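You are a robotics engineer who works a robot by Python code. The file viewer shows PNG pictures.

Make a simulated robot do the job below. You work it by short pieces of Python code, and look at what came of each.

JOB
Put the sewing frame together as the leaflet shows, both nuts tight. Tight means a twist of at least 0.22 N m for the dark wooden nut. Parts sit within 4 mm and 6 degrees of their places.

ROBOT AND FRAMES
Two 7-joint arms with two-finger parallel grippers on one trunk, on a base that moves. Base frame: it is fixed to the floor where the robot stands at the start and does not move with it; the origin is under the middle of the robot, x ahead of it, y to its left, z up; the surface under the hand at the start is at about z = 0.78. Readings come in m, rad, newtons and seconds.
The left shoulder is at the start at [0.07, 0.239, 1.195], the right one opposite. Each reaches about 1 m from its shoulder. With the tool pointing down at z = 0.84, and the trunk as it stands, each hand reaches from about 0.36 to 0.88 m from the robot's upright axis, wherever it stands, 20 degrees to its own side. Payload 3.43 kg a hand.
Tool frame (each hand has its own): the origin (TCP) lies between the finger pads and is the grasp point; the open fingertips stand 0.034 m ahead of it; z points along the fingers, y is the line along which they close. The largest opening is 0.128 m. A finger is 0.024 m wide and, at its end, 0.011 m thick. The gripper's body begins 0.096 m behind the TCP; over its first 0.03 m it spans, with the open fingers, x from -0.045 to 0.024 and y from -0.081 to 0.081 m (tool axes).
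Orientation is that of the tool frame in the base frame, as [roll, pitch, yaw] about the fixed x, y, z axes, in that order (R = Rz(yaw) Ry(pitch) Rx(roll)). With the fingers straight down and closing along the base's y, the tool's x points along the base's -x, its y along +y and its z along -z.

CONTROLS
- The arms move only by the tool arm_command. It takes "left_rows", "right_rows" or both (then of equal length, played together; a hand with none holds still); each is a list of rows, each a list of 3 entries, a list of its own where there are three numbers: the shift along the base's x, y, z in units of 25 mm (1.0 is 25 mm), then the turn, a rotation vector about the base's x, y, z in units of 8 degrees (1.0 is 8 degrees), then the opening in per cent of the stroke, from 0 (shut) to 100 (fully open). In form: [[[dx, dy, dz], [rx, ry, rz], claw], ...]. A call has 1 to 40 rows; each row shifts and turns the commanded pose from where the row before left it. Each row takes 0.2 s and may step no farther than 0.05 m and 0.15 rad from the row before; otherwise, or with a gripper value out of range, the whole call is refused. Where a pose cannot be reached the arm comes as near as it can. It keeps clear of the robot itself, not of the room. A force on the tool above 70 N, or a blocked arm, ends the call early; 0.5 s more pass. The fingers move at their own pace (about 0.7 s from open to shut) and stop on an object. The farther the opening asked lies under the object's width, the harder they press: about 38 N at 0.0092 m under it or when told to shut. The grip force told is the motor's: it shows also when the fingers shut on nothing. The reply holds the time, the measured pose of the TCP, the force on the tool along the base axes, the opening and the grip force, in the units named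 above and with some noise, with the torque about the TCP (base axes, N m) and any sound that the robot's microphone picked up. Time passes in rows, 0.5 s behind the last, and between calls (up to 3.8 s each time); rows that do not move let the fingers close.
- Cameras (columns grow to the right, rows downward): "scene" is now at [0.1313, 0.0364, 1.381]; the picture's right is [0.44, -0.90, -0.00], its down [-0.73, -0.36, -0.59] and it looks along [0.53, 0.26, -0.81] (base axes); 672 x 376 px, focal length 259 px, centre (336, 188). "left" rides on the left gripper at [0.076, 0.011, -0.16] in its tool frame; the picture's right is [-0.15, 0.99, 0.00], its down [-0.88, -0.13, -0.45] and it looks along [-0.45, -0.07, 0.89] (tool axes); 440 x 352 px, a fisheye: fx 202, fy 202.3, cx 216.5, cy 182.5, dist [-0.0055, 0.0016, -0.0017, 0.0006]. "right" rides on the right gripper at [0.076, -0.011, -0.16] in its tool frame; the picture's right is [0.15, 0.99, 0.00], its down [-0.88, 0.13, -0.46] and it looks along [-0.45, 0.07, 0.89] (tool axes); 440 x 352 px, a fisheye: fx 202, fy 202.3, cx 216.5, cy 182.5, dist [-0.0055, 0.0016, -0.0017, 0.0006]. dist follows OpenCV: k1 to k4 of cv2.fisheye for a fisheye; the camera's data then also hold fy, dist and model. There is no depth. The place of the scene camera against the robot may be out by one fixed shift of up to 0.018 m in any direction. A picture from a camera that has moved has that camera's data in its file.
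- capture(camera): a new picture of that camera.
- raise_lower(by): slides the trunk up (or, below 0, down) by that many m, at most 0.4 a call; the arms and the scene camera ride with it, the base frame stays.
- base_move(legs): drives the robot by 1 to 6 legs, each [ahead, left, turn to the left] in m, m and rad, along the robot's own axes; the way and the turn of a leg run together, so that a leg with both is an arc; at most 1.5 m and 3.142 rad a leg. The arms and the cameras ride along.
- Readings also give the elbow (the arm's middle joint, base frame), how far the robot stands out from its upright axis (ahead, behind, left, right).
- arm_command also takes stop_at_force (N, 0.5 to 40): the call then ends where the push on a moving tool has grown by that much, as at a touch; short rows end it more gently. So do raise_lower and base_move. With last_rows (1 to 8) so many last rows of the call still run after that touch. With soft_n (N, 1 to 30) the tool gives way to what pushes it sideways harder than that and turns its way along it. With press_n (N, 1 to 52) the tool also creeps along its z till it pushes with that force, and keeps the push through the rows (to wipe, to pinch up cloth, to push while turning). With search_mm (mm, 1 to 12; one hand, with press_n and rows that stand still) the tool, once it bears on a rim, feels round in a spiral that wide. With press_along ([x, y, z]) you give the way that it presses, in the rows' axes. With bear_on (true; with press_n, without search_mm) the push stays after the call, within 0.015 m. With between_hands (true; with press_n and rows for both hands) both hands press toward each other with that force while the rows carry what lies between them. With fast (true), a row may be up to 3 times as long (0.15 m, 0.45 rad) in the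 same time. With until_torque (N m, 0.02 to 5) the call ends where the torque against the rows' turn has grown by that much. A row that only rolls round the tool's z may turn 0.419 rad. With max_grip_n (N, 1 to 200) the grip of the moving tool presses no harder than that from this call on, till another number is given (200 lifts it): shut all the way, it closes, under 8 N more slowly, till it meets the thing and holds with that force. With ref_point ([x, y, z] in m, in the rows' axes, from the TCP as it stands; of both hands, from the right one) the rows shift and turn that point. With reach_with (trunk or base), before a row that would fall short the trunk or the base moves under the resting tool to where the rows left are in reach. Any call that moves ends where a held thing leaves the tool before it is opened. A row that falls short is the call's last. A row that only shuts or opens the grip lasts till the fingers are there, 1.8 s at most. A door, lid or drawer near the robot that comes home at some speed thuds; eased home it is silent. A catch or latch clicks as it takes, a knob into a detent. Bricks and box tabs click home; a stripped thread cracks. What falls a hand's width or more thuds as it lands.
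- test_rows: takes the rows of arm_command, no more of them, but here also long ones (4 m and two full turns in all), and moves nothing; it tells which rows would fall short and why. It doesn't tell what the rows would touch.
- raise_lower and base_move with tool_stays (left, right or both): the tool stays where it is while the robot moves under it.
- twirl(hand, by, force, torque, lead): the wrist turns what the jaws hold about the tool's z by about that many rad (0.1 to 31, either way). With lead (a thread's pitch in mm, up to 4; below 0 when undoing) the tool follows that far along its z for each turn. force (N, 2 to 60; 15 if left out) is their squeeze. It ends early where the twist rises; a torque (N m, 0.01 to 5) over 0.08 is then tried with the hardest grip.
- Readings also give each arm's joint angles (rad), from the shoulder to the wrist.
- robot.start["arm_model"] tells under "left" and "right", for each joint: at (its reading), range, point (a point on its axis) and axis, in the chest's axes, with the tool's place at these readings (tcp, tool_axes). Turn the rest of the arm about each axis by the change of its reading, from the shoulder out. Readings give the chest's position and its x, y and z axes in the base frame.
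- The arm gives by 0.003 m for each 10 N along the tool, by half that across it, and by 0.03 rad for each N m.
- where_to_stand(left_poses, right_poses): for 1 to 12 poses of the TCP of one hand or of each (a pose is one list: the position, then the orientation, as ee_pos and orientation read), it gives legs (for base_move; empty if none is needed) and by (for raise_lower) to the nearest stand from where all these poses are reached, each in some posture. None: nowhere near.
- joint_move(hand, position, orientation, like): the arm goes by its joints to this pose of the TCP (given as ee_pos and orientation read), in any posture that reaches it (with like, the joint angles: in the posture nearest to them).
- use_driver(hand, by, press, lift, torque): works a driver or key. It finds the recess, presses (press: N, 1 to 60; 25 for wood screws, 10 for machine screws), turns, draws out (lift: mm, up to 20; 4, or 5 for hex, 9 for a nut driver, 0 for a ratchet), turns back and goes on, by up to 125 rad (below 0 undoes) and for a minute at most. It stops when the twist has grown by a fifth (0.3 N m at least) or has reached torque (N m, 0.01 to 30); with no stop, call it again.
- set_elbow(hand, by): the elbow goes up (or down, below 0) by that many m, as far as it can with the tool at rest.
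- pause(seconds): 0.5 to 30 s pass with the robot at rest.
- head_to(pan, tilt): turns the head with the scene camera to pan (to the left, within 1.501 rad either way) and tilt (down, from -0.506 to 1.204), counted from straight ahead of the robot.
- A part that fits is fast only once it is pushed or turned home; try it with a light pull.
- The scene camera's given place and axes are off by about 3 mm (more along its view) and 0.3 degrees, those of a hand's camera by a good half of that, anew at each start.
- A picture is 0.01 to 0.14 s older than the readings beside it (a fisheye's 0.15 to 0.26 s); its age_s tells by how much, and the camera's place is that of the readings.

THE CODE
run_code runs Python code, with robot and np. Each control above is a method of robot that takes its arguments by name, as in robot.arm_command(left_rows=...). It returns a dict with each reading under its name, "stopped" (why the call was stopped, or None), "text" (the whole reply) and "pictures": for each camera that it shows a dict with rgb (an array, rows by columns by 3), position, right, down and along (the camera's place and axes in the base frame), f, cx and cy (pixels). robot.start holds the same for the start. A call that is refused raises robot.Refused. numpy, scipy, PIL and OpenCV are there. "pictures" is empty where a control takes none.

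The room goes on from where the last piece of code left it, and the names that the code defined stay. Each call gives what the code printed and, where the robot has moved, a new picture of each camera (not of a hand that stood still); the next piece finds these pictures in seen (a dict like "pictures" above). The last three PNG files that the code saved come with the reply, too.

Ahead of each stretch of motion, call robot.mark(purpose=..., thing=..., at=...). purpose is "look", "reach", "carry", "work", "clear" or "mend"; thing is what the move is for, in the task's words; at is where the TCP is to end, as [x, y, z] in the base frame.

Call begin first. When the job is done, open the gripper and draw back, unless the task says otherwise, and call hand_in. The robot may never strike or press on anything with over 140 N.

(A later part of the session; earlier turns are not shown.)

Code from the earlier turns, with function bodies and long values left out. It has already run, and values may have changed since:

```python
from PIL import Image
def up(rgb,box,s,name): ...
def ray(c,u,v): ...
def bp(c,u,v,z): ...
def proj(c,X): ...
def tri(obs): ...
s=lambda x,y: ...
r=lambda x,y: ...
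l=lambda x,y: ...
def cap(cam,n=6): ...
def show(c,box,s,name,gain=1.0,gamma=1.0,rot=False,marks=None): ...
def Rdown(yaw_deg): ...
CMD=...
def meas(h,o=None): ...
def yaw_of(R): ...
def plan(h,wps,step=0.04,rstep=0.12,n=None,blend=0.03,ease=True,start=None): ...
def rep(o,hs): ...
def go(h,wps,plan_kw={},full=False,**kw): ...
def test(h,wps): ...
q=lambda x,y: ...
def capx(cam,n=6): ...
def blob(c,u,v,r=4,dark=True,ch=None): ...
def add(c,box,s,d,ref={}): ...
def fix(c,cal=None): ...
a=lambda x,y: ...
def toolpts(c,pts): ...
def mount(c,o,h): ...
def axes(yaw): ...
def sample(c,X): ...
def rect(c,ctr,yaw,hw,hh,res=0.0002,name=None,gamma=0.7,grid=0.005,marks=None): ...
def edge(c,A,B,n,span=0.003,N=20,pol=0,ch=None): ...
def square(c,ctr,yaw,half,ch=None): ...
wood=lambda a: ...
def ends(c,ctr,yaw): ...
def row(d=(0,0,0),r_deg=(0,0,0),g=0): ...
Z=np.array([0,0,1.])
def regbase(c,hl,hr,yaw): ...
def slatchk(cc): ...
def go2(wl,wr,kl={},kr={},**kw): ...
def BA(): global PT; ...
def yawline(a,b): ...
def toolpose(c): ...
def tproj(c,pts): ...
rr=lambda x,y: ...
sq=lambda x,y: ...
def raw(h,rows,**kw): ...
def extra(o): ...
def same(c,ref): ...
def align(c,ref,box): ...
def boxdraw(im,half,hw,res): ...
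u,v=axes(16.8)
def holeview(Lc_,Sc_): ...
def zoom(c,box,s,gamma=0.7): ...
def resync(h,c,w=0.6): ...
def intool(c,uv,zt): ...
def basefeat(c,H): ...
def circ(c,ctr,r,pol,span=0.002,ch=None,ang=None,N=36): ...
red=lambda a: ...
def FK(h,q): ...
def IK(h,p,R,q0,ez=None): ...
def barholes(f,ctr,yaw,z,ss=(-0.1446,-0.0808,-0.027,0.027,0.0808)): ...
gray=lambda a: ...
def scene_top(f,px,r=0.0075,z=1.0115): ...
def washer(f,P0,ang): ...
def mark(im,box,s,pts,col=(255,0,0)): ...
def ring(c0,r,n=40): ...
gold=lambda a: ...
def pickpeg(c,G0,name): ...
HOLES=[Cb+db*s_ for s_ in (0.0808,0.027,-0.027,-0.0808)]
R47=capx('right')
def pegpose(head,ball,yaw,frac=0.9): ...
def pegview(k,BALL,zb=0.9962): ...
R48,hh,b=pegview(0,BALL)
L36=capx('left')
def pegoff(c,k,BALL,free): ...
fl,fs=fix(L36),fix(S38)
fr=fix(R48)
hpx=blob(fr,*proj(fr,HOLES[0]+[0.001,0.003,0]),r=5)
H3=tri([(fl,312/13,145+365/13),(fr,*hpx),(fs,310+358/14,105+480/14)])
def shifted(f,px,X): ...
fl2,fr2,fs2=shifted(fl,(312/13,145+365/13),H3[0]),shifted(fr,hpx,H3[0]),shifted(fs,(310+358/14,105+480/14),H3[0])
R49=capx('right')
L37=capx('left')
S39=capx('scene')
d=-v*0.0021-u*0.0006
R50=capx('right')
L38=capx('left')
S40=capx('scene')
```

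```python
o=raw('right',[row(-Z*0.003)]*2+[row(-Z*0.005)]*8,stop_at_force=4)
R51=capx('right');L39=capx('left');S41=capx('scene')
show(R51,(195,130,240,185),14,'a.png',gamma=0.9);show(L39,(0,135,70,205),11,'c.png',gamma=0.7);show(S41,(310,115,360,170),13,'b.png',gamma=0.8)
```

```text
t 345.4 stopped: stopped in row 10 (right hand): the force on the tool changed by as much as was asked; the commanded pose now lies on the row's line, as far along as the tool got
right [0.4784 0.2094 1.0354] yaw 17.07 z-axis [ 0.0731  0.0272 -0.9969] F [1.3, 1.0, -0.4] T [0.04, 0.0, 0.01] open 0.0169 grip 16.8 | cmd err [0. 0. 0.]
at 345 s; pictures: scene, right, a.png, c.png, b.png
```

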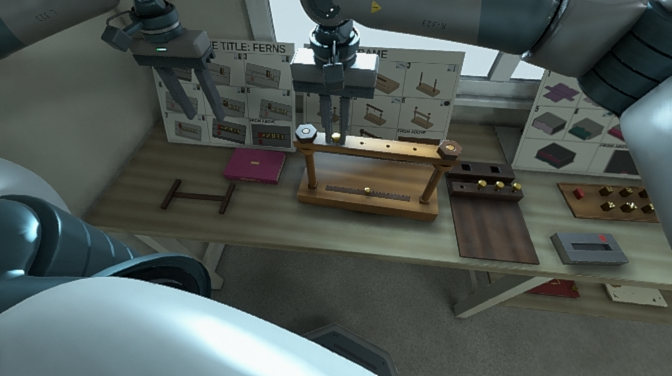

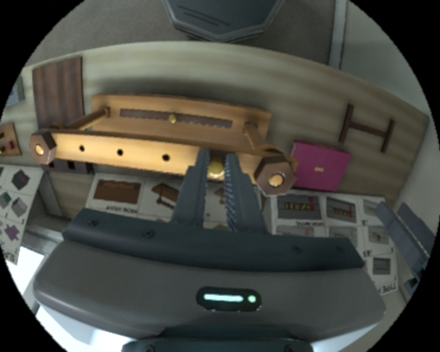

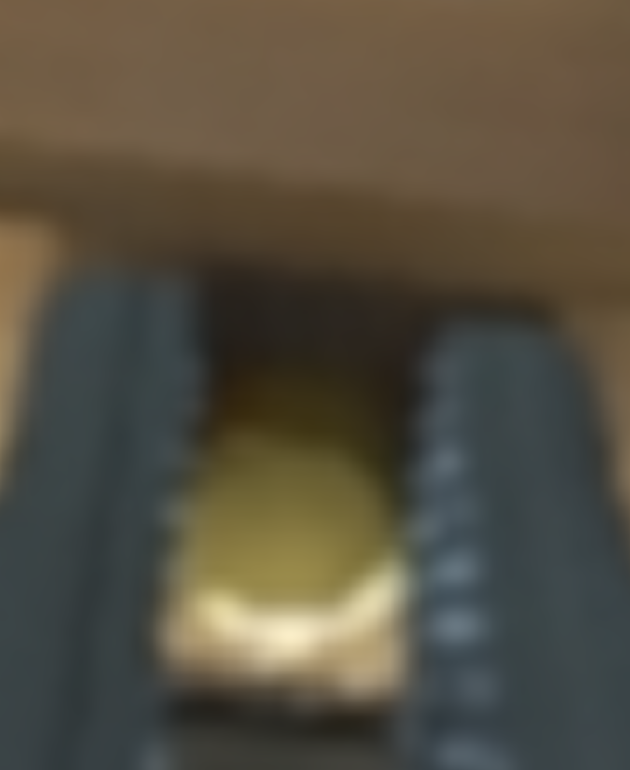

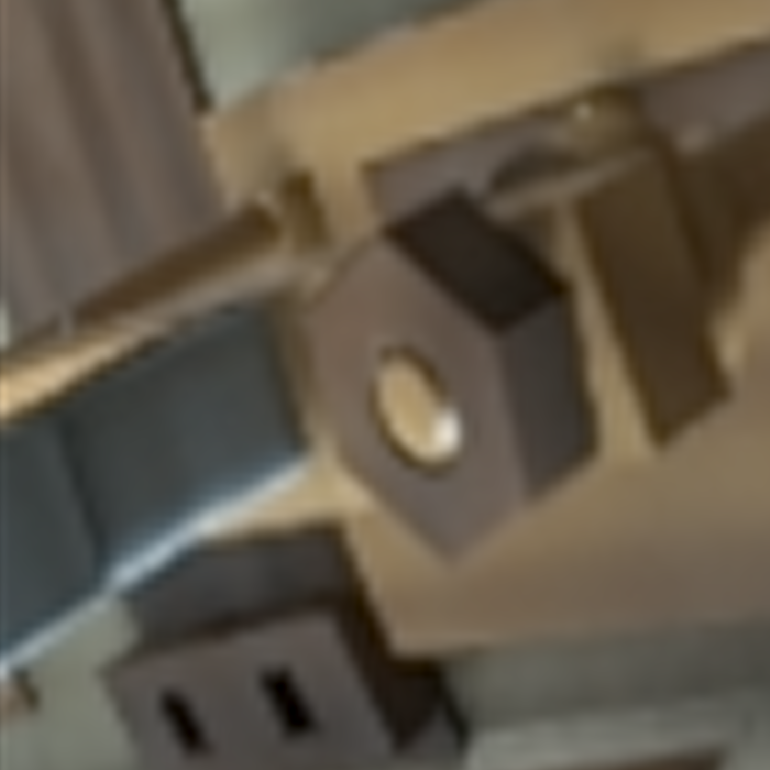

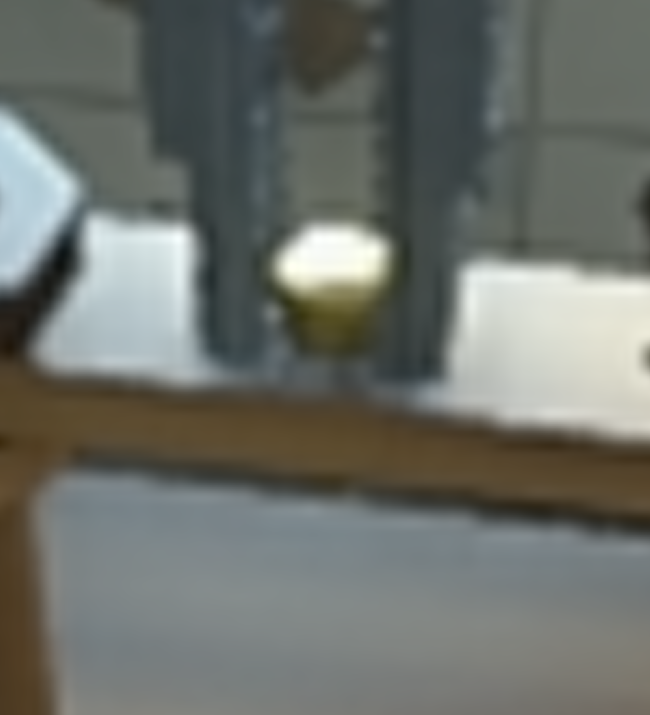

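```python
def topeg(k,name,prev):
    robot.mark(purpose='clear',thing=prev,at=(CMD['right'][0]+Z*0.045).tolist())
    o=raw('right',[row(g=25)])
    p0=CMD['right'][0].copy();G=PT['g%d'%(k+1)]+[0,0.001,0];hov=np.array([G[0],G[1],0.895])
    robot.mark(purpose='reach',thing=name,at=hov.tolist())
    o=go('right',[(p0+Z*0.05,None,None),([0.60,-0.06,1.085],Rdown(17),26),([G[0]-0.003,G[1]+0.004,1.02],None,None),(hov,None,None)],plan_kw=dict(step=0.04,blend=0.022))
    return capx('right'),G
R52,G2=topeg(1,'second brass peg','first brass peg')
f=fix(R52);p,R=toolpose(R52);gi=circ(f,G2,0.0085,-1,ch=gold,span=0.003,ang=(-88,122));print(gi,gi[0]-p)
show(R52,(130,110,270,200),8,'a.png',gamma=0.7,marks=list(proj(f,[gi[0],PT['g3'],PT['g4']])))
L40=capx('left');S42=capx('scene');show(L40,(0,135,70,205),11,'c.png',gamma=0.7);show(S42,(280,110,480,225),6.5,'b.png',gamma=0.8)
```

```text
t 345.8 stopped: None
right [0.4774 0.2091 1.0345] yaw 17.07 z-axis [ 0.0731  0.0272 -0.9969] F [0.2, -0.9, 0.1] T [0.01, 0.01, -0.02] open 0.032 grip 0.1 | cmd err [-0.001  -0.0003 -0.0009]
t 349.8 stopped: None
right [ 0.659  -0.1277  0.8932] yaw 16.88 z-axis [ 0.005   0.0009 -1.    ] F [-0.6, -0.3, 0.0] T [0.04, -0.01, 0.0] open 0.0335 grip 0.1 | cmd err [ 0.0005  0.0006 -0.0018]
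(array([ 0.6579, -0.1284,  0.8388]), np.float64(0.008403701683093538), 0.00017857353951834055) [-0.0006  0.0006 -0.0529]
at 350 s; pictures: scene, right, a.png, c.png, b.png
```

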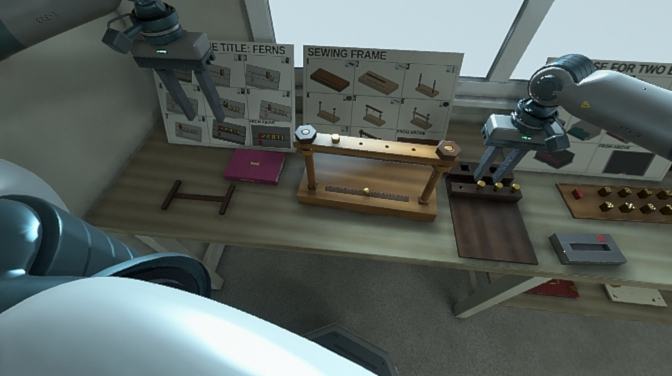

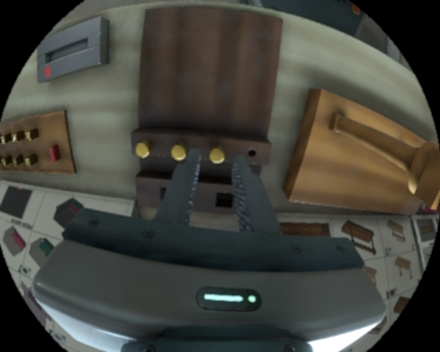

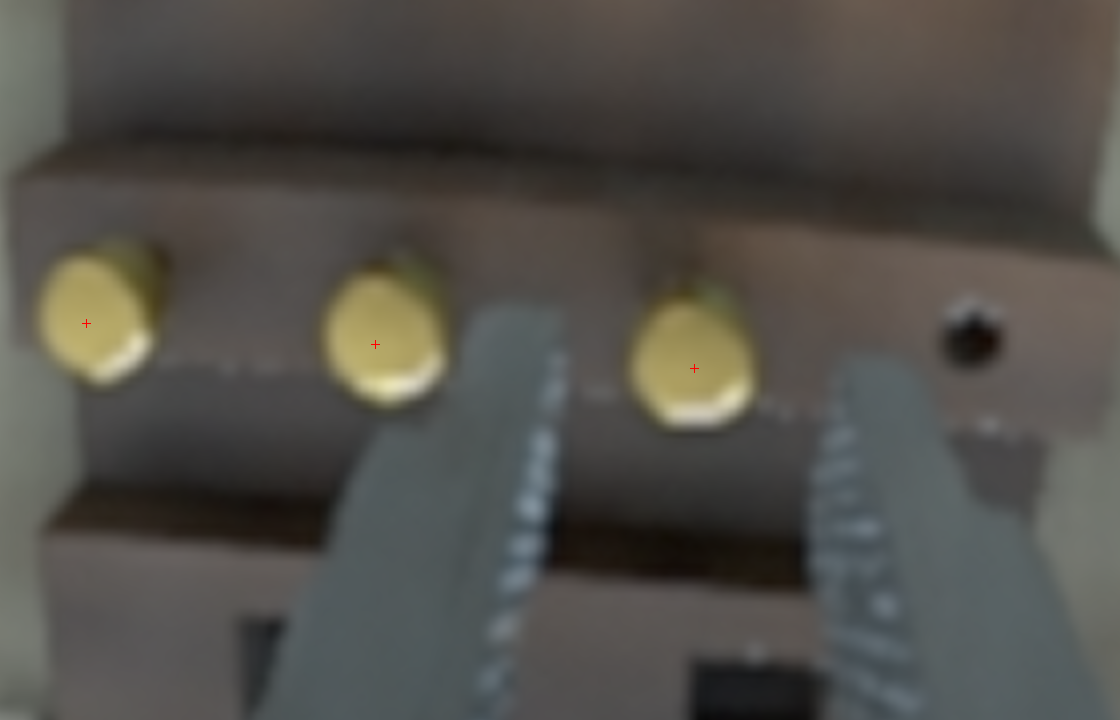

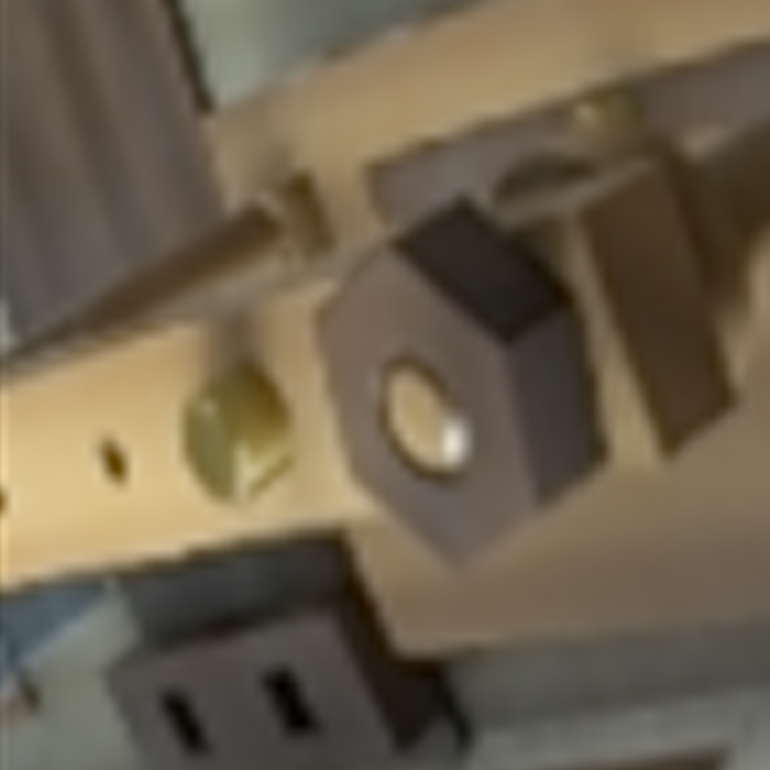

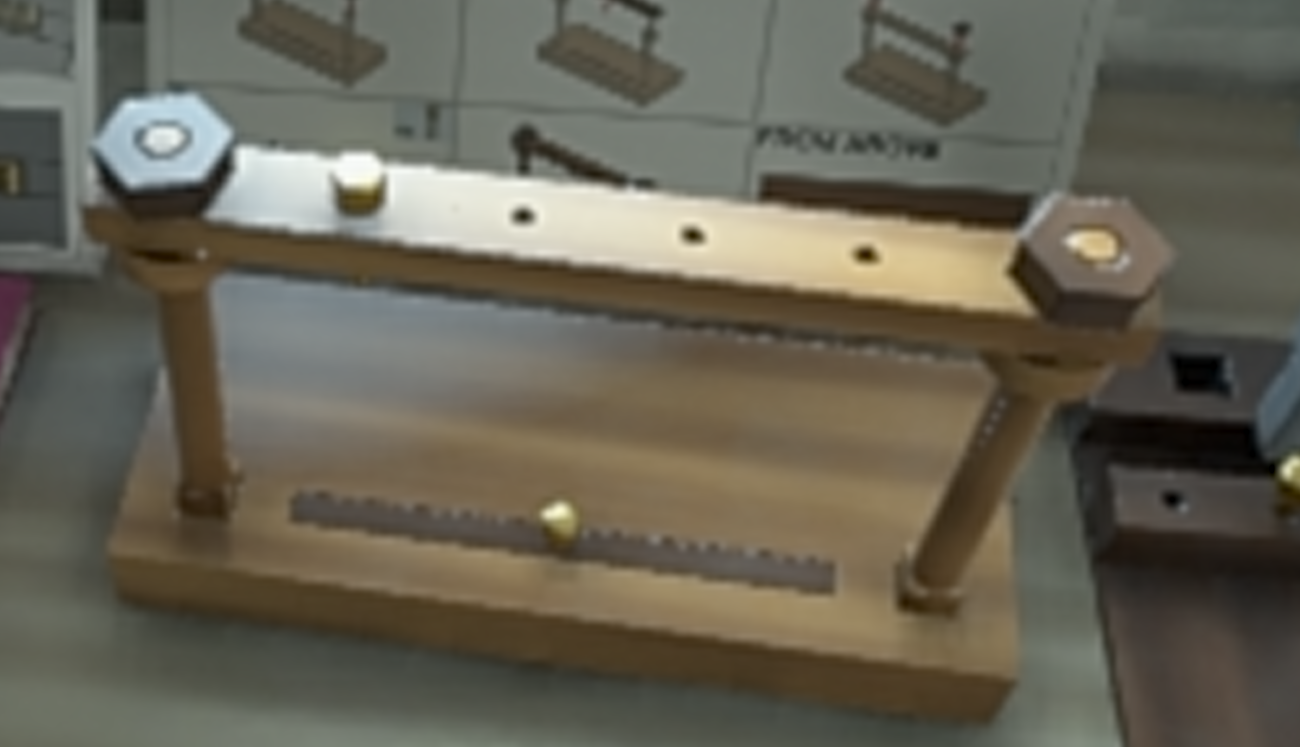

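```python
def pickpeg(c,G0,name):
    f=fix(c);p,R=toolpose(c);yw=yaw_of(R)
    gi=circ(f,G0,0.0085,-1,ch=gold,span=0.003,ang=(yw-105,yw+105));print(gi,gi[0]-p)
    assert gi[2]<0.0006 and 0.007<gi[1]<0.01
    resync('right',c)
    tg=CMD['right'][0]+(gi[0]-p)*[1,1,0];tg[2]=0.8625
    robot.mark(purpose='reach',thing=name,at=tg.tolist())
    o=go('right',[(tg+Z*0.016,None,None),(tg,None,None)],plan_kw=dict(step=0.013,blend=0.006),stop_at_force=6)
    c2=capx('right');f=fix(c2);p,R=toolpose(c2);g2=circ(f,gi[0],0.0085,-1,ch=gold,span=0.003,ang=(yw-105,yw+105));print(g2,g2[0]-p)
    Image.fromarray(zoom(c2,(175,125,260,205),8)).save('a.png')
    assert not o['stopped'] and np.linalg.norm((g2[0]-p)[:2])<0.003 and g2[2]<0.0006 and 0.007<g2[1]<0.01
    o=raw('right',[row(g=0)],max_grip_n=20)
    assert 0.013<o['right_opening']<0.019
    robot.mark(purpose='carry',thing=name+' to the crossbar',at=(CMD['right'][0]+Z*0.055).tolist())
    o=go('right',[(CMD['right'][0]+Z*0.055,None,None)],plan_kw=dict(step=0.018))
    c3=capx('right')
    Image.fromarray(np.hstack([zoom(x,(200,138,235,182),20,0.8) for x in (R47,c3)])).save('a.png')
    return c3
R53=pickpeg(R52,G2,'second brass peg')
```

```text
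(array([ 0.6579, -0.1284,  0.8388]), np.float64(0.008404907498280653), 0.00017915614878619352) [-0.0006  0.0006 -0.0529]
t 351.6 stopped: None
right [ 0.6577 -0.127   0.8637] yaw 16.88 z-axis [ 0.0043  0.003  -1.    ] F [0.3, 0.5, -0.3] T [-0.01, 0.0, 0.01] open 0.0335 grip 0.0 | cmd err [-0.0003  0.0008  0.0012]
(array([ 0.659 , -0.1287,  0.8388]), np.float64(0.008393120518914837), 0.0002169746275149548) [-0.0007 -0.0005 -0.0229]
t 352.8 stopped: None
right [ 0.6577 -0.1269  0.8637] yaw 16.94 z-axis [ 0.0033 -0.0038 -1.    ] F [0.8, -0.1, 0.0] T [0.03, -0.02, 0.0] open 0.0168 grip 17.7 | cmd err [-0.0003  0.0009  0.0012]
t 354.3 stopped: None
right [ 0.6579 -0.1266  0.9182] yaw 16.94 z-axis [ 0.0027 -0.0019 -1.    ] F [-0.1, -0.5, -0.1] T [0.02, -0.04, 0.01] open 0.0168 grip 17.6 | cmd err [-0.0001  0.0012  0.0007]
at 354 s; pictures: scene, right, a.png
```

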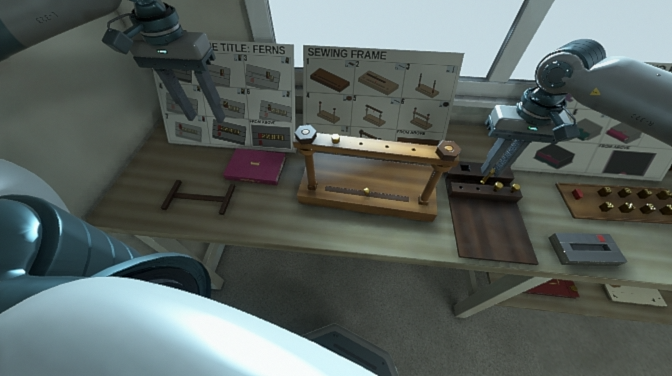

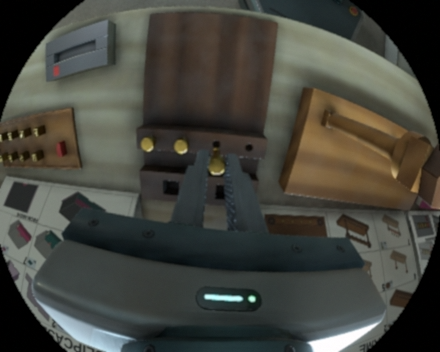

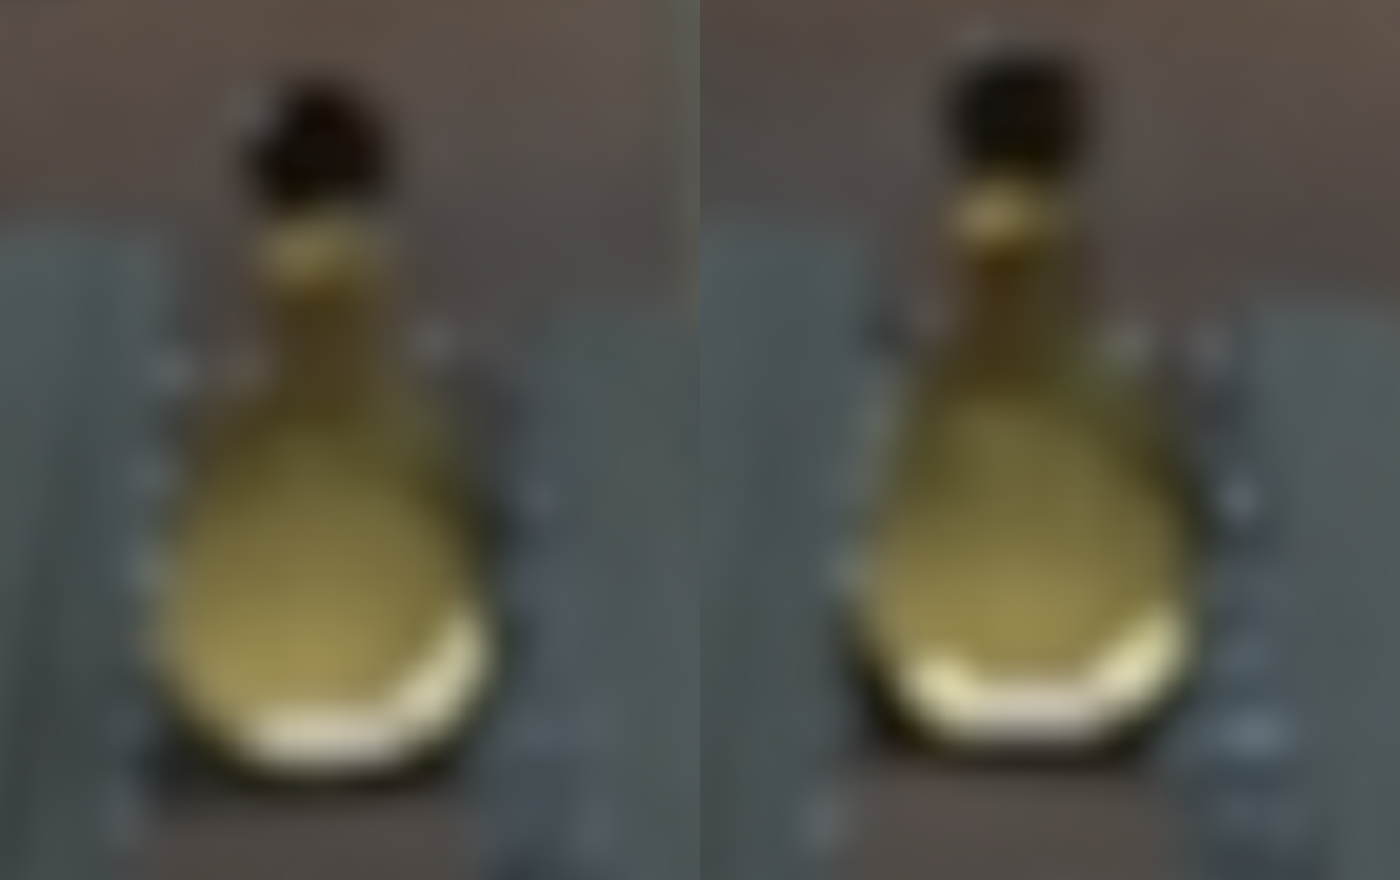

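```python
def carrypeg(c,k,tip_px,head_px,name):
    TIP=intool(c,tip_px,0.0755);HEAD=intool(c,head_px,0.0245);print(TIP,HEAD)
    Rp=pegpose(HEAD,TIP,16.8,0.7);hov=HOLES[k]+np.array([0.0,0.001,0.010])-Rp.apply(TIP);print(hov)
    p0=CMD['right'][0].copy()
    robot.mark(purpose='carry',thing=name+' to the crossbar',at=hov.tolist())
    wps=[(p0+Z*0.11,None,None),([0.62,-0.07,1.108],None,None),([hov[0]+0.012,hov[1]-0.02,1.108],Rp,None),(hov,None,None)]
    o=go('right',wps,plan_kw=dict(step=0.04,blend=0.018))
    c2=capx('right');f=fix(c2);p,R=toolpose(c2);b=p+R.apply(TIP);zt=(b[2]+(meas('right')[0]+R.apply(TIP))[2]+HOLES[k][2]+0.010)/3
    zb=0.9962+(b[2]-zt)
    rect(f,[b[0],b[1],zb],16.8,0.02,0.02,0.00005,'a.png',grid=0.002,gamma=0.7)
    Hs=np.array([b[0],b[1],zb]);h=circ(f,Hs,0.0038,1,ch=red,span=0.0025,ang=(95,300));d=h[0]-b
    print('gap',zt-0.9962,'hole',h,'hole-tip (u,v)',d@np.c_[u,v])
    return c2,TIP,d*[1,1,0]
R54,TIP,d=carrypeg(R53,1,(215.9,148.8),(216.4,167.65),'second brass peg')
L41=capx('left');S43=capx('scene');show(L41,(0,150,45,195),16,'c.png',gamma=0.7);show(S43,(340,110,385,160),14,'b.png',gamma=0.8)
```

```text
[ 0.0018 -0.0005  0.0755] [-0.0016  0.0006  0.0245]
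lean 3.9178483519911333
[0.4997 0.1591 1.0817]
t 357.8 stopped: None
right [0.4992 0.1595 1.0824] yaw 16.80 z-axis [ 0.0414  0.0256 -0.9988] F [0.1, 0.2, -0.5] T [0.0, 0.04, 0.03] open 0.0168 grip 17.9 | cmd err [-0.0005  0.0004  0.0007]
gap 0.009861684077636212 hole (array([0.5014, 0.1595, 0.9952]), np.float64(0.0037435480140942013), 0.00018653186937484027) hole-tip (u,v) [-0.0008  0.0002]
at 358 s; pictures: scene, right, a.png, c.png, b.png
```

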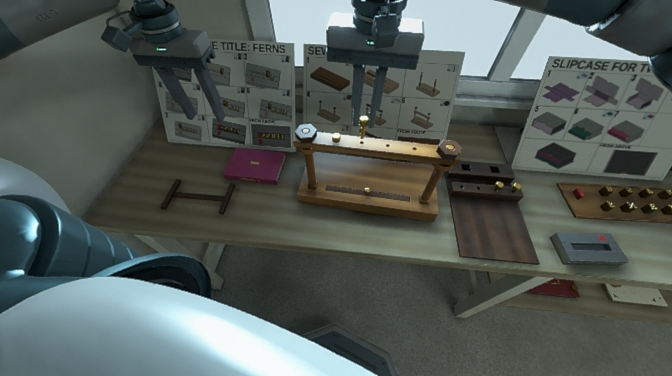

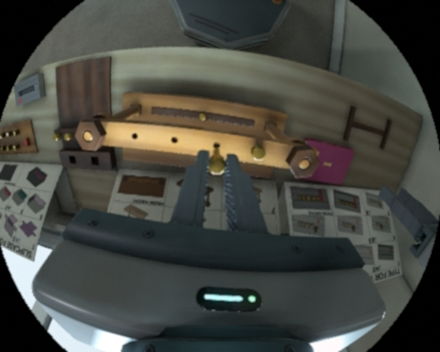

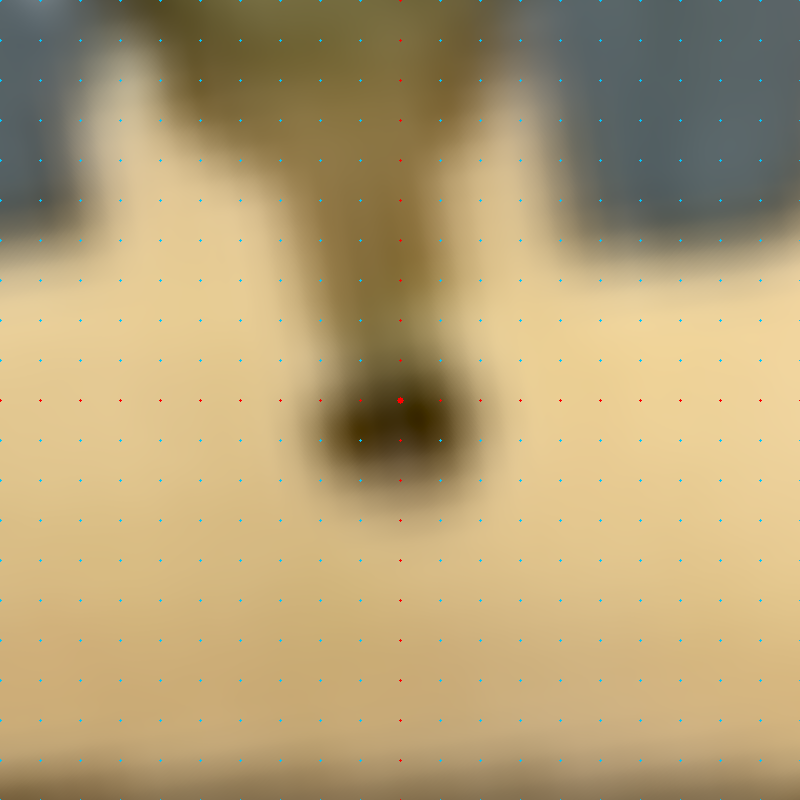

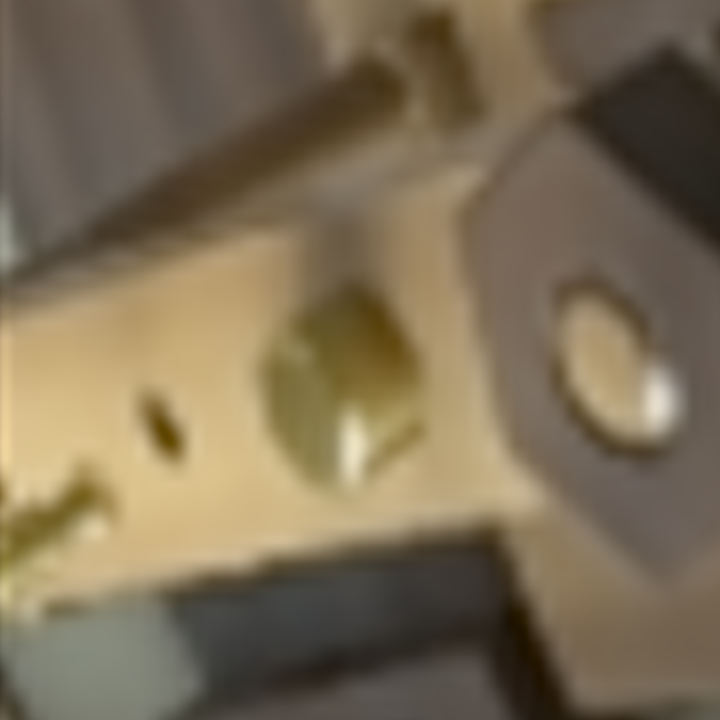

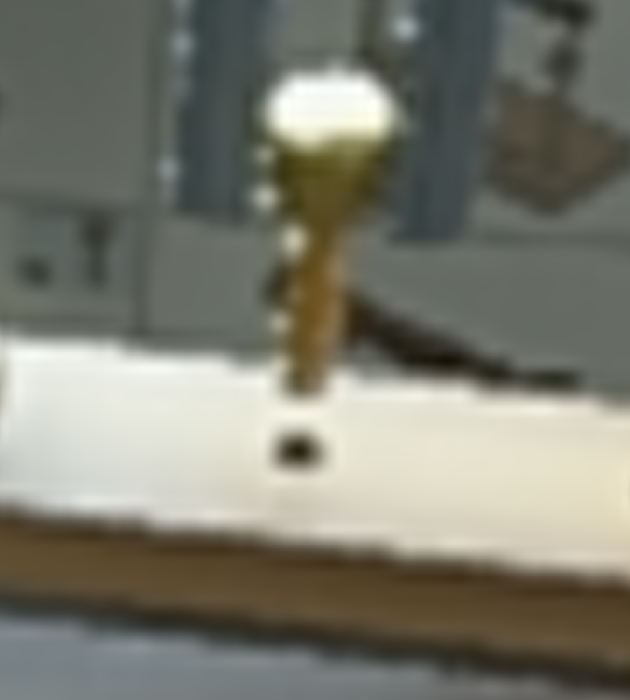

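```python
def sideoff(c,hpx,tpx,dv=0.0):
    f=fix(c);H=bp(f,*hpx,0.9962);r_=ray(f,*tpx);P0=f['position'];t=((H-P0)@v+dv)/(r_@v);return (P0+r_*t-H)@np.c_[u,v,Z]
print('peg1 hover',sideoff(L36,(312/13,145+365/13),(243/13,145+432/13),-0.001))
print('peg2 hover',sideoff(L41,(162/16,150+426/16),(95/16,150+503/16),0))
```

```text
peg1 hover [ 0.0022 -0.001   0.0136]
peg2 hover [0.0028 0.     0.0128]
at 358 s; pictures: none, as the robot has not moved
```

```python
def droppeg(d,k,name):
    robot.mark(purpose='carry',thing=name+' into its hole',at=(CMD['right'][0]+d-Z*0.048).tolist())
    o=raw('right',[row(d*0.6-Z*0.002),row(d*0.4-Z*0.002)]+[row(-Z*0.003)]*4+[row(-Z*0.005)]*8,stop_at_force=3.5)
    c=capx('right');s_=capx('scene');show(c,(195,130,240,185),14,'a.png',gamma=0.9)
    q_=proj(fix(s_),HOLES[k]).astype(int);show(s_,(q_[0]-25,q_[1]-35,q_[0]+25,q_[1]+20),13,'b.png',gamma=0.8);return c
R55=droppeg(-u*0.0013+v*0.0001,1,'second brass peg')
```

```text
t 361.2 stopped: stopped in row 14 (right hand): the force on the tool changed by as much as was asked; the commanded pose now lies on the row's line, as far along as the tool got
right [0.4994 0.159  1.0325] yaw 16.86 z-axis [ 0.0382  0.0257 -0.9989] F [0.3, -1.3, 0.6] T [-0.02, -0.05, -0.02] open 0.0168 grip 18.0 | cmd err [0. 0. 0.]
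at 361 s; pictures: scene, right, a.png, b.png
```

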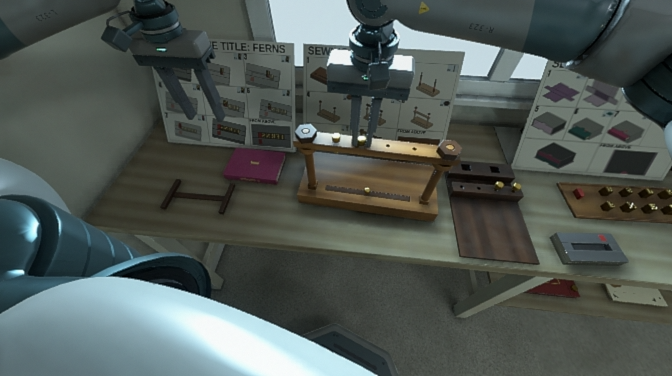

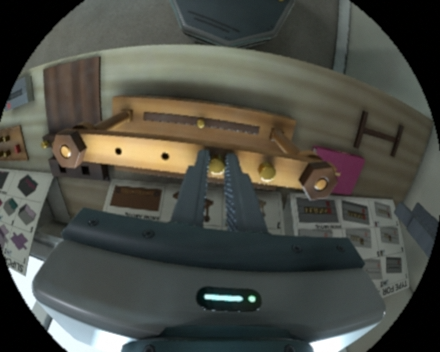

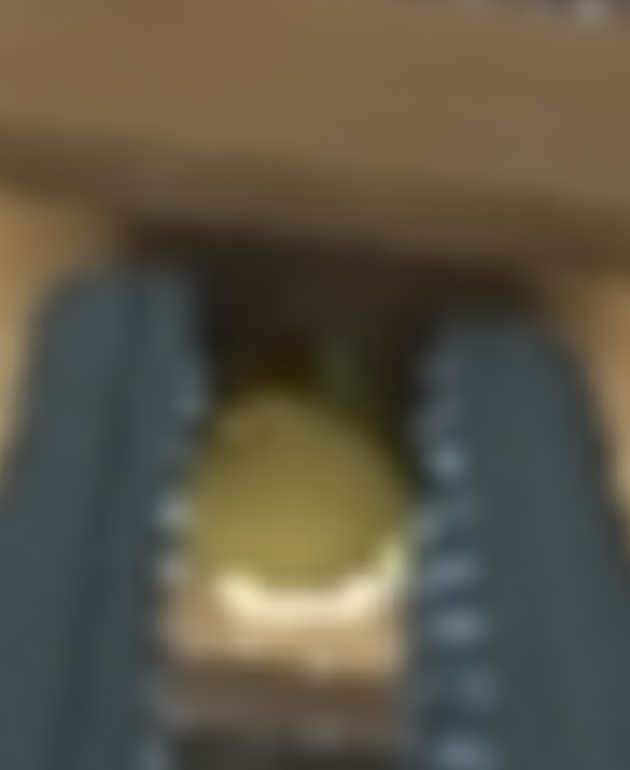

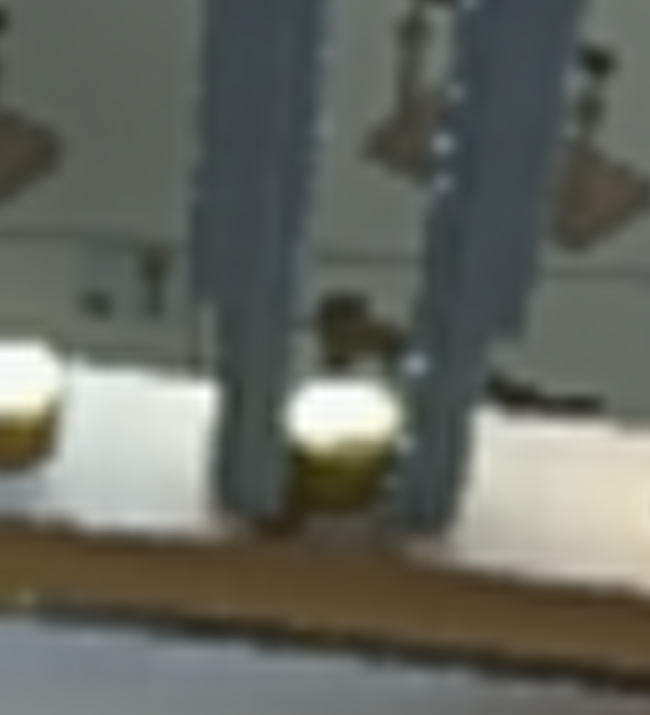

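```python
R56,G3=topeg(2,'third brass peg','second brass peg')
S44=capx('scene');show(S44,(280,110,480,225),6.5,'b.png',gamma=0.8)
R57=pickpeg(R56,G3,'third brass peg')
```

```text
t 361.9 stopped: None
right [0.4983 0.1587 1.0317] yaw 16.86 z-axis [ 0.0382  0.0257 -0.9989] F [-0.3, 0.1, -0.4] T [-0.02, 0.0, 0.04] open 0.0318 grip 0.0 | cmd err [-0.0011 -0.0003 -0.0008]
t 365.5 stopped: None
right [ 0.6716 -0.1706  0.8947] yaw 17.11 z-axis [ 0.0024 -0.0009 -1.    ] F [0.1, -0.5, 0.0] T [0.02, -0.03, -0.01] open 0.034 grip 0.0 | cmd err [-0.0019 -0.0007 -0.0003]
(array([ 0.6734, -0.169 ,  0.8389]), np.float64(0.008218413202221008), 0.00020892941153397105) [ 0.0002  0.0012 -0.0556]
t 367.3 stopped: None
right [ 0.6716 -0.1681  0.8625] yaw 17.11 z-axis [ 0.0033 -0.0006 -1.    ] F [0.4, 0.2, 0.3] T [0.0, -0.01, -0.03] open 0.034 grip 0.1 | cmd err [-0.0014  0.0009  0.    ]
(array([ 0.6748, -0.169 ,  0.8389]), np.float64(0.008218810314977853), 0.00014917962771591138) [ 0.0014  0.0003 -0.022 ]
t 368.8 stopped: None
right [ 0.6715 -0.1684  0.8626] yaw 16.94 z-axis [ 0.0001 -0.0037 -1.    ] F [0.0, -0.1, -0.3] T [-0.01, 0.03, 0.0] open 0.0169 grip 19.0 | cmd err [-0.0015  0.0006  0.0001]
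t 370.3 stopped: None
right [ 0.6718 -0.1687  0.9169] yaw 16.94 z-axis [ 0.0001 -0.0037 -1.    ] F [-0.4, 0.3, -0.3] T [0.01, 0.01, 0.0] open 0.0169 grip 18.2 | cmd err [-0.0012  0.0003 -0.0006]
at 370 s; pictures: scene, right, b.png, a.png
```

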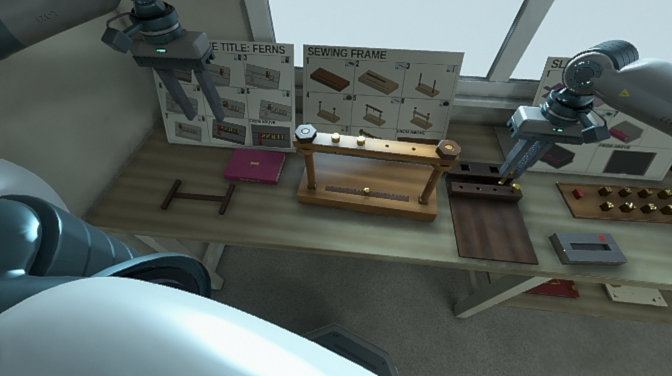

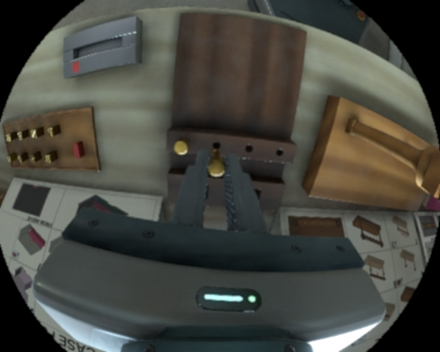

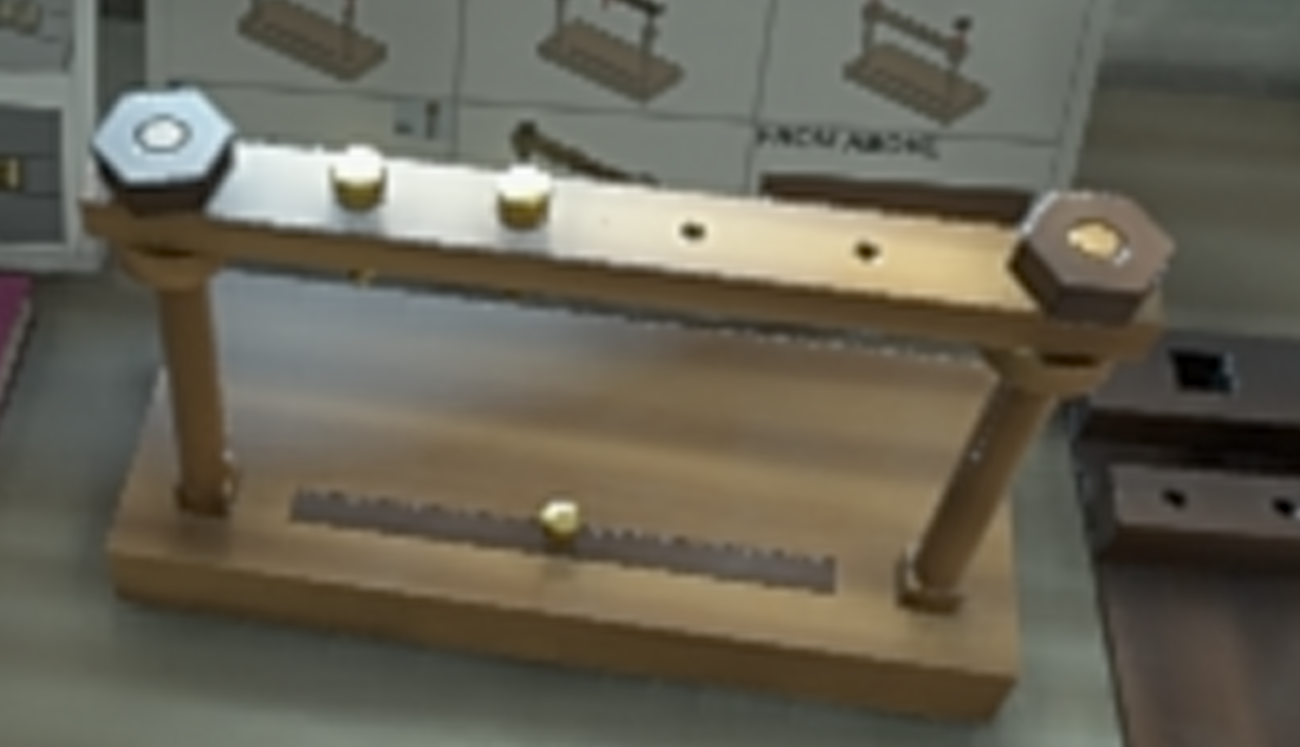

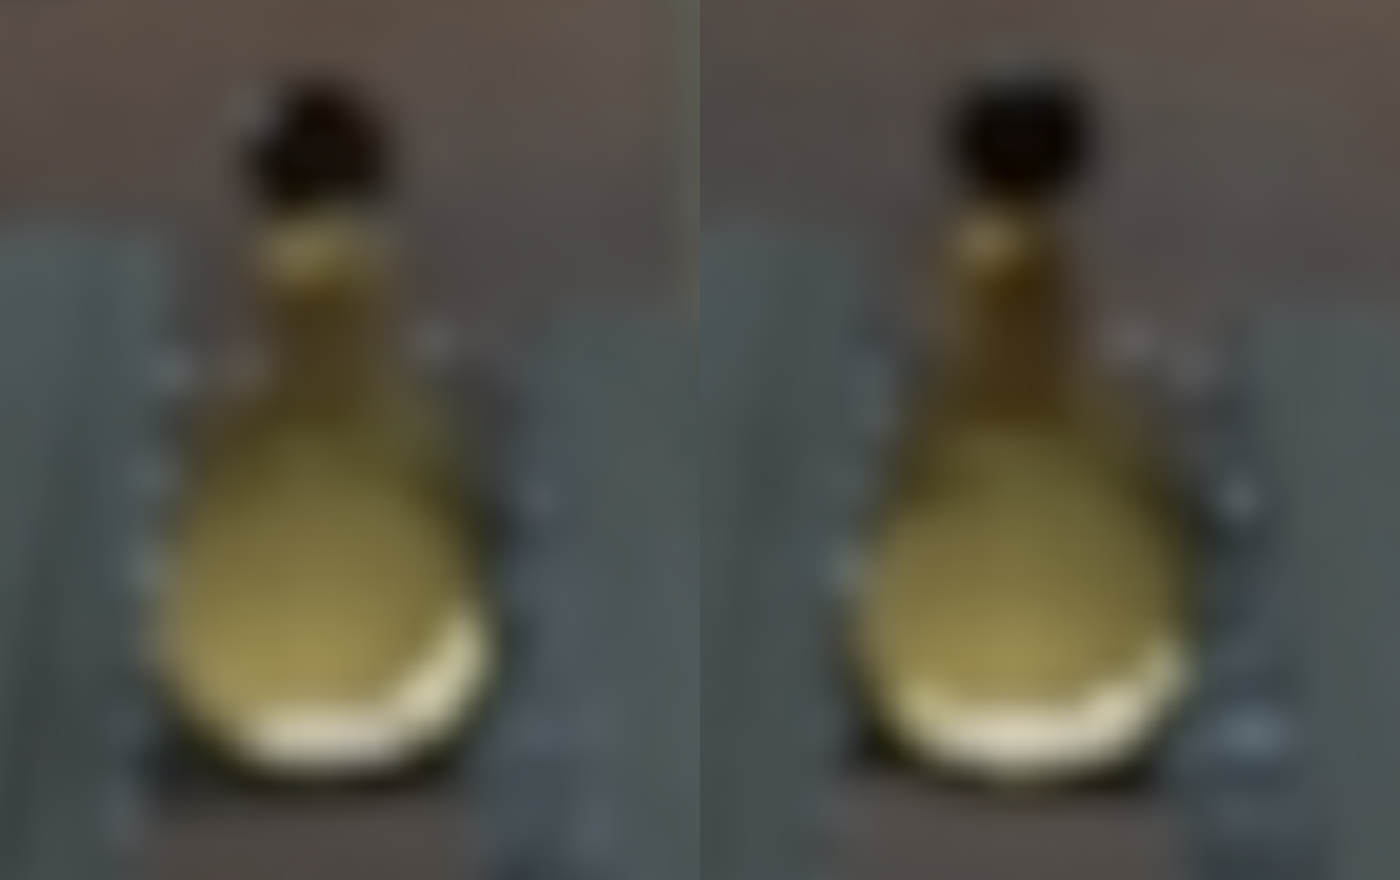

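```python
R58,TIP,d=carrypeg(R57,2,(215.9,150.0),(216.3,169.0),'third brass peg')
print(TIP,d)
```

```text
[ 0.0002 -0.0003  0.0755] [-0.003   0.0007  0.0245]
lean 3.8081348956805257
[0.5138 0.1068 1.0816]
t 373.6 stopped: None
right [0.5131 0.1085 1.083 ] yaw 16.90 z-axis [ 0.0377  0.0204 -0.9991] F [-0.9, -0.3, -1.2] T [0.0, -0.02, -0.03] open 0.0169 grip 18.6 | cmd err [-0.0007  0.0017  0.0014]
gap 0.010135876704638447 hole (array([0.5152, 0.1105, 0.9951]), np.float64(0.0037550888392392664), 0.00021056585556857187) hole-tip (u,v) [-0.      0.0015]
[ 0.0002 -0.0003  0.0755] [-0.0004  0.0014 -0.    ]
at 374 s; pictures: scene, right, a.png
```

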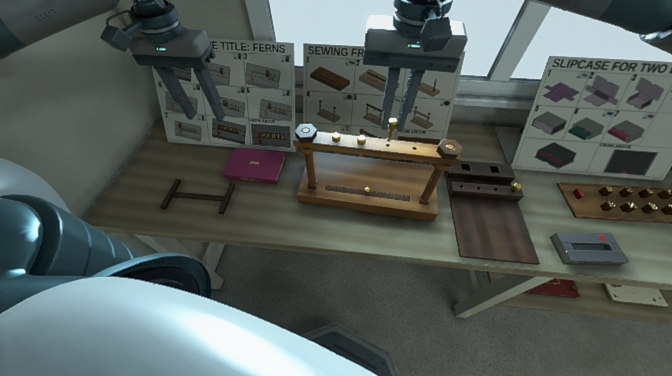

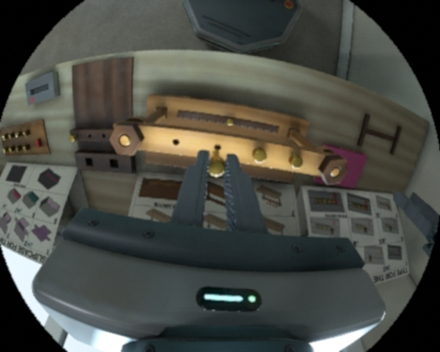

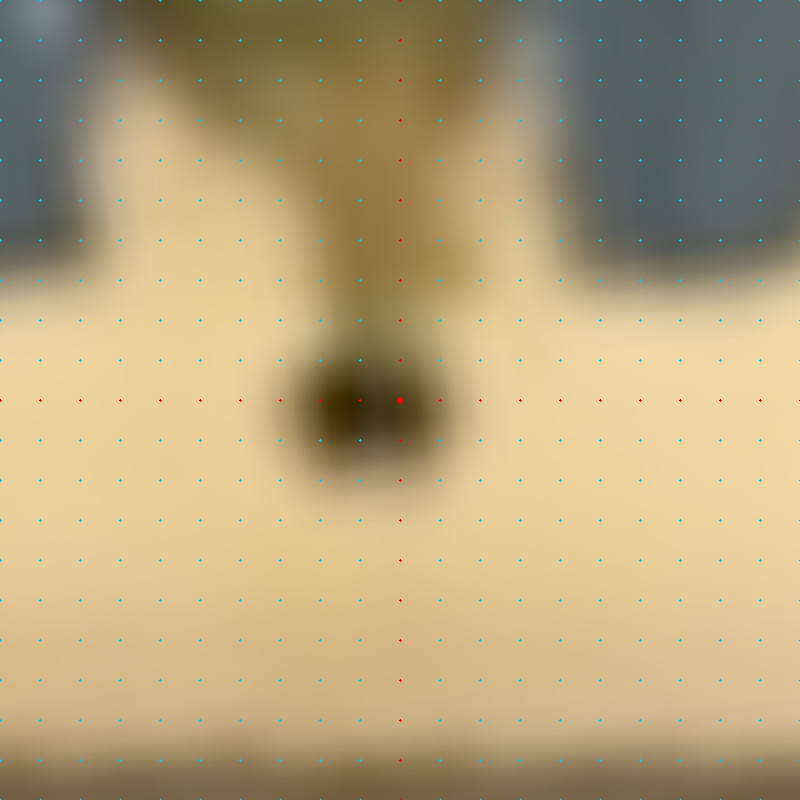

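```python
import inspect
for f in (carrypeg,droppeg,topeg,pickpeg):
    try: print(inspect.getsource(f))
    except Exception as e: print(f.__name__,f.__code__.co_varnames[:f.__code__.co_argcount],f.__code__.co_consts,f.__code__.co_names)
from PIL import Image, ImageDraw
ims=[]
acc=None
for i in range(4):
    c=robot.capture(camera='right')
    c=c['pictures']['right'] if 'pictures' in c else c
    a=np.array(c['rgb']).astype(float)
    acc=a if acc is None else acc+a
acc/=4
def crop(a):
    im=Image.fromarray(a[136:178,200:233].astype(np.uint8)).resize((33*20,42*20),Image.BICUBIC)
    dr=ImageDraw.Draw(im)
    for p in [(215.9,150.0),(216.3,169.0)]:
        x=(p[0]-200+.5)*20;y=(p[1]-136+.5)*20
        dr.ellipse([x-3,y-3,x+3,y+3],fill='red')
    return im
A=crop(np.array(R57['pictures']['right']['rgb']).astype(float));B=crop(acc)
W=Image.new('RGB',(1320,840));W.paste(A,(0,0));W.paste(B,(660,0));W.save('a.png')
```

```text
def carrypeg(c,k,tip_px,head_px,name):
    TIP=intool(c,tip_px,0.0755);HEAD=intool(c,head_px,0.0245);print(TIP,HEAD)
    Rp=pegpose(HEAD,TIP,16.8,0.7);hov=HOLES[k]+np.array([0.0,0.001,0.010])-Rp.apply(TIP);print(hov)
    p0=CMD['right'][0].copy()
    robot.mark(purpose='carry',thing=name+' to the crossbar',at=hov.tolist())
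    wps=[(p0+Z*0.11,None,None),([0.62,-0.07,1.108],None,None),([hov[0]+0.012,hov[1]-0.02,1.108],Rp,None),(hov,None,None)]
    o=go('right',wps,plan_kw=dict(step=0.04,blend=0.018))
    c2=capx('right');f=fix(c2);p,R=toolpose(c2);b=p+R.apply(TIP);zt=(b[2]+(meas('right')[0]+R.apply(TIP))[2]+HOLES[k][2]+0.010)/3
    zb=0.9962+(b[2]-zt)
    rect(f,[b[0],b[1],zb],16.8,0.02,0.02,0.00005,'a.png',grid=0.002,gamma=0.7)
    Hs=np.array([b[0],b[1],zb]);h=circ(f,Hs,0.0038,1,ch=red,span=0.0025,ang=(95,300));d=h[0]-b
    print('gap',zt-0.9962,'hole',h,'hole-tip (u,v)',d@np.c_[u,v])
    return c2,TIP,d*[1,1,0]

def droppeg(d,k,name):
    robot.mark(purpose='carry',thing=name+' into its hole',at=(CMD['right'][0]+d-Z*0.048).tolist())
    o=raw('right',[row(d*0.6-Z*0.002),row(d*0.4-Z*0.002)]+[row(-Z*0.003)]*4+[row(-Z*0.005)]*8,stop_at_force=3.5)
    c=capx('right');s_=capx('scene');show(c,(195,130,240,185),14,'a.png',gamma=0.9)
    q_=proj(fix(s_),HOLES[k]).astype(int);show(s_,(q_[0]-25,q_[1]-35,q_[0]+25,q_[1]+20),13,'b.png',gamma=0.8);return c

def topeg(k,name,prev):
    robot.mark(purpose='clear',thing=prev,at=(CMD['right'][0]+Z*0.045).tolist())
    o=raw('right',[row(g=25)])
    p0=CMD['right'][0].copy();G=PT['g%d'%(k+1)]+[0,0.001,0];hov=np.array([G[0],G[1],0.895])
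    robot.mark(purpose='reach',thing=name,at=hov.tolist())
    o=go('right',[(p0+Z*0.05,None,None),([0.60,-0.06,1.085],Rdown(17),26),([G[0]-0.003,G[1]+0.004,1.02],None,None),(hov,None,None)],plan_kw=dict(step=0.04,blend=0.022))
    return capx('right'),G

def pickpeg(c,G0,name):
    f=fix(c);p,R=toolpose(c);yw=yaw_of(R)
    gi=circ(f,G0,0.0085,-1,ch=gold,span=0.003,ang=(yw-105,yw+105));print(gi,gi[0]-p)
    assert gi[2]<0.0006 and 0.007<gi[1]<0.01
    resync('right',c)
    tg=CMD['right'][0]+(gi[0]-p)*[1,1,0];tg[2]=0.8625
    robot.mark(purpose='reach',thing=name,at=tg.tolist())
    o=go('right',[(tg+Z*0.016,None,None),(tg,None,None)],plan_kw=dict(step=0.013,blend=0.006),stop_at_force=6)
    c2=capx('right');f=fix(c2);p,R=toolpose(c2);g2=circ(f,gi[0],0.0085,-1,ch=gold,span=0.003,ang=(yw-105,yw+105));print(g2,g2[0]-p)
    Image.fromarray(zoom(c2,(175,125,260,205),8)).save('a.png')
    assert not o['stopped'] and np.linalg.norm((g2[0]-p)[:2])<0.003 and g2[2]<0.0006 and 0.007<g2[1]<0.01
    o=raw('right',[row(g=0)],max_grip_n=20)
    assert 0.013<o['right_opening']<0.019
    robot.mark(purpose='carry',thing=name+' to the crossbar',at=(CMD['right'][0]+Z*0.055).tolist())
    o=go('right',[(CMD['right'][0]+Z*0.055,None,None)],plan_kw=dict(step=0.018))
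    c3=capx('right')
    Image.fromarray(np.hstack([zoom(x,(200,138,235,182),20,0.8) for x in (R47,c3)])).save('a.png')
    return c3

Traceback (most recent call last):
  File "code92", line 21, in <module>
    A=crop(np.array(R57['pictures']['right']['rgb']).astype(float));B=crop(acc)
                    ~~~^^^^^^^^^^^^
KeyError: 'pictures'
at 374 s; pictures: none, as the robot has not moved
```

```python
A=crop(np.array(R57['rgb']).astype(float));B=crop(acc)
W=Image.new('RGB',(1320,840));W.paste(A,(0,0));W.paste(B,(660,0));W.save('a.png')
```

```text
at 374 s; pictures: a.png
```

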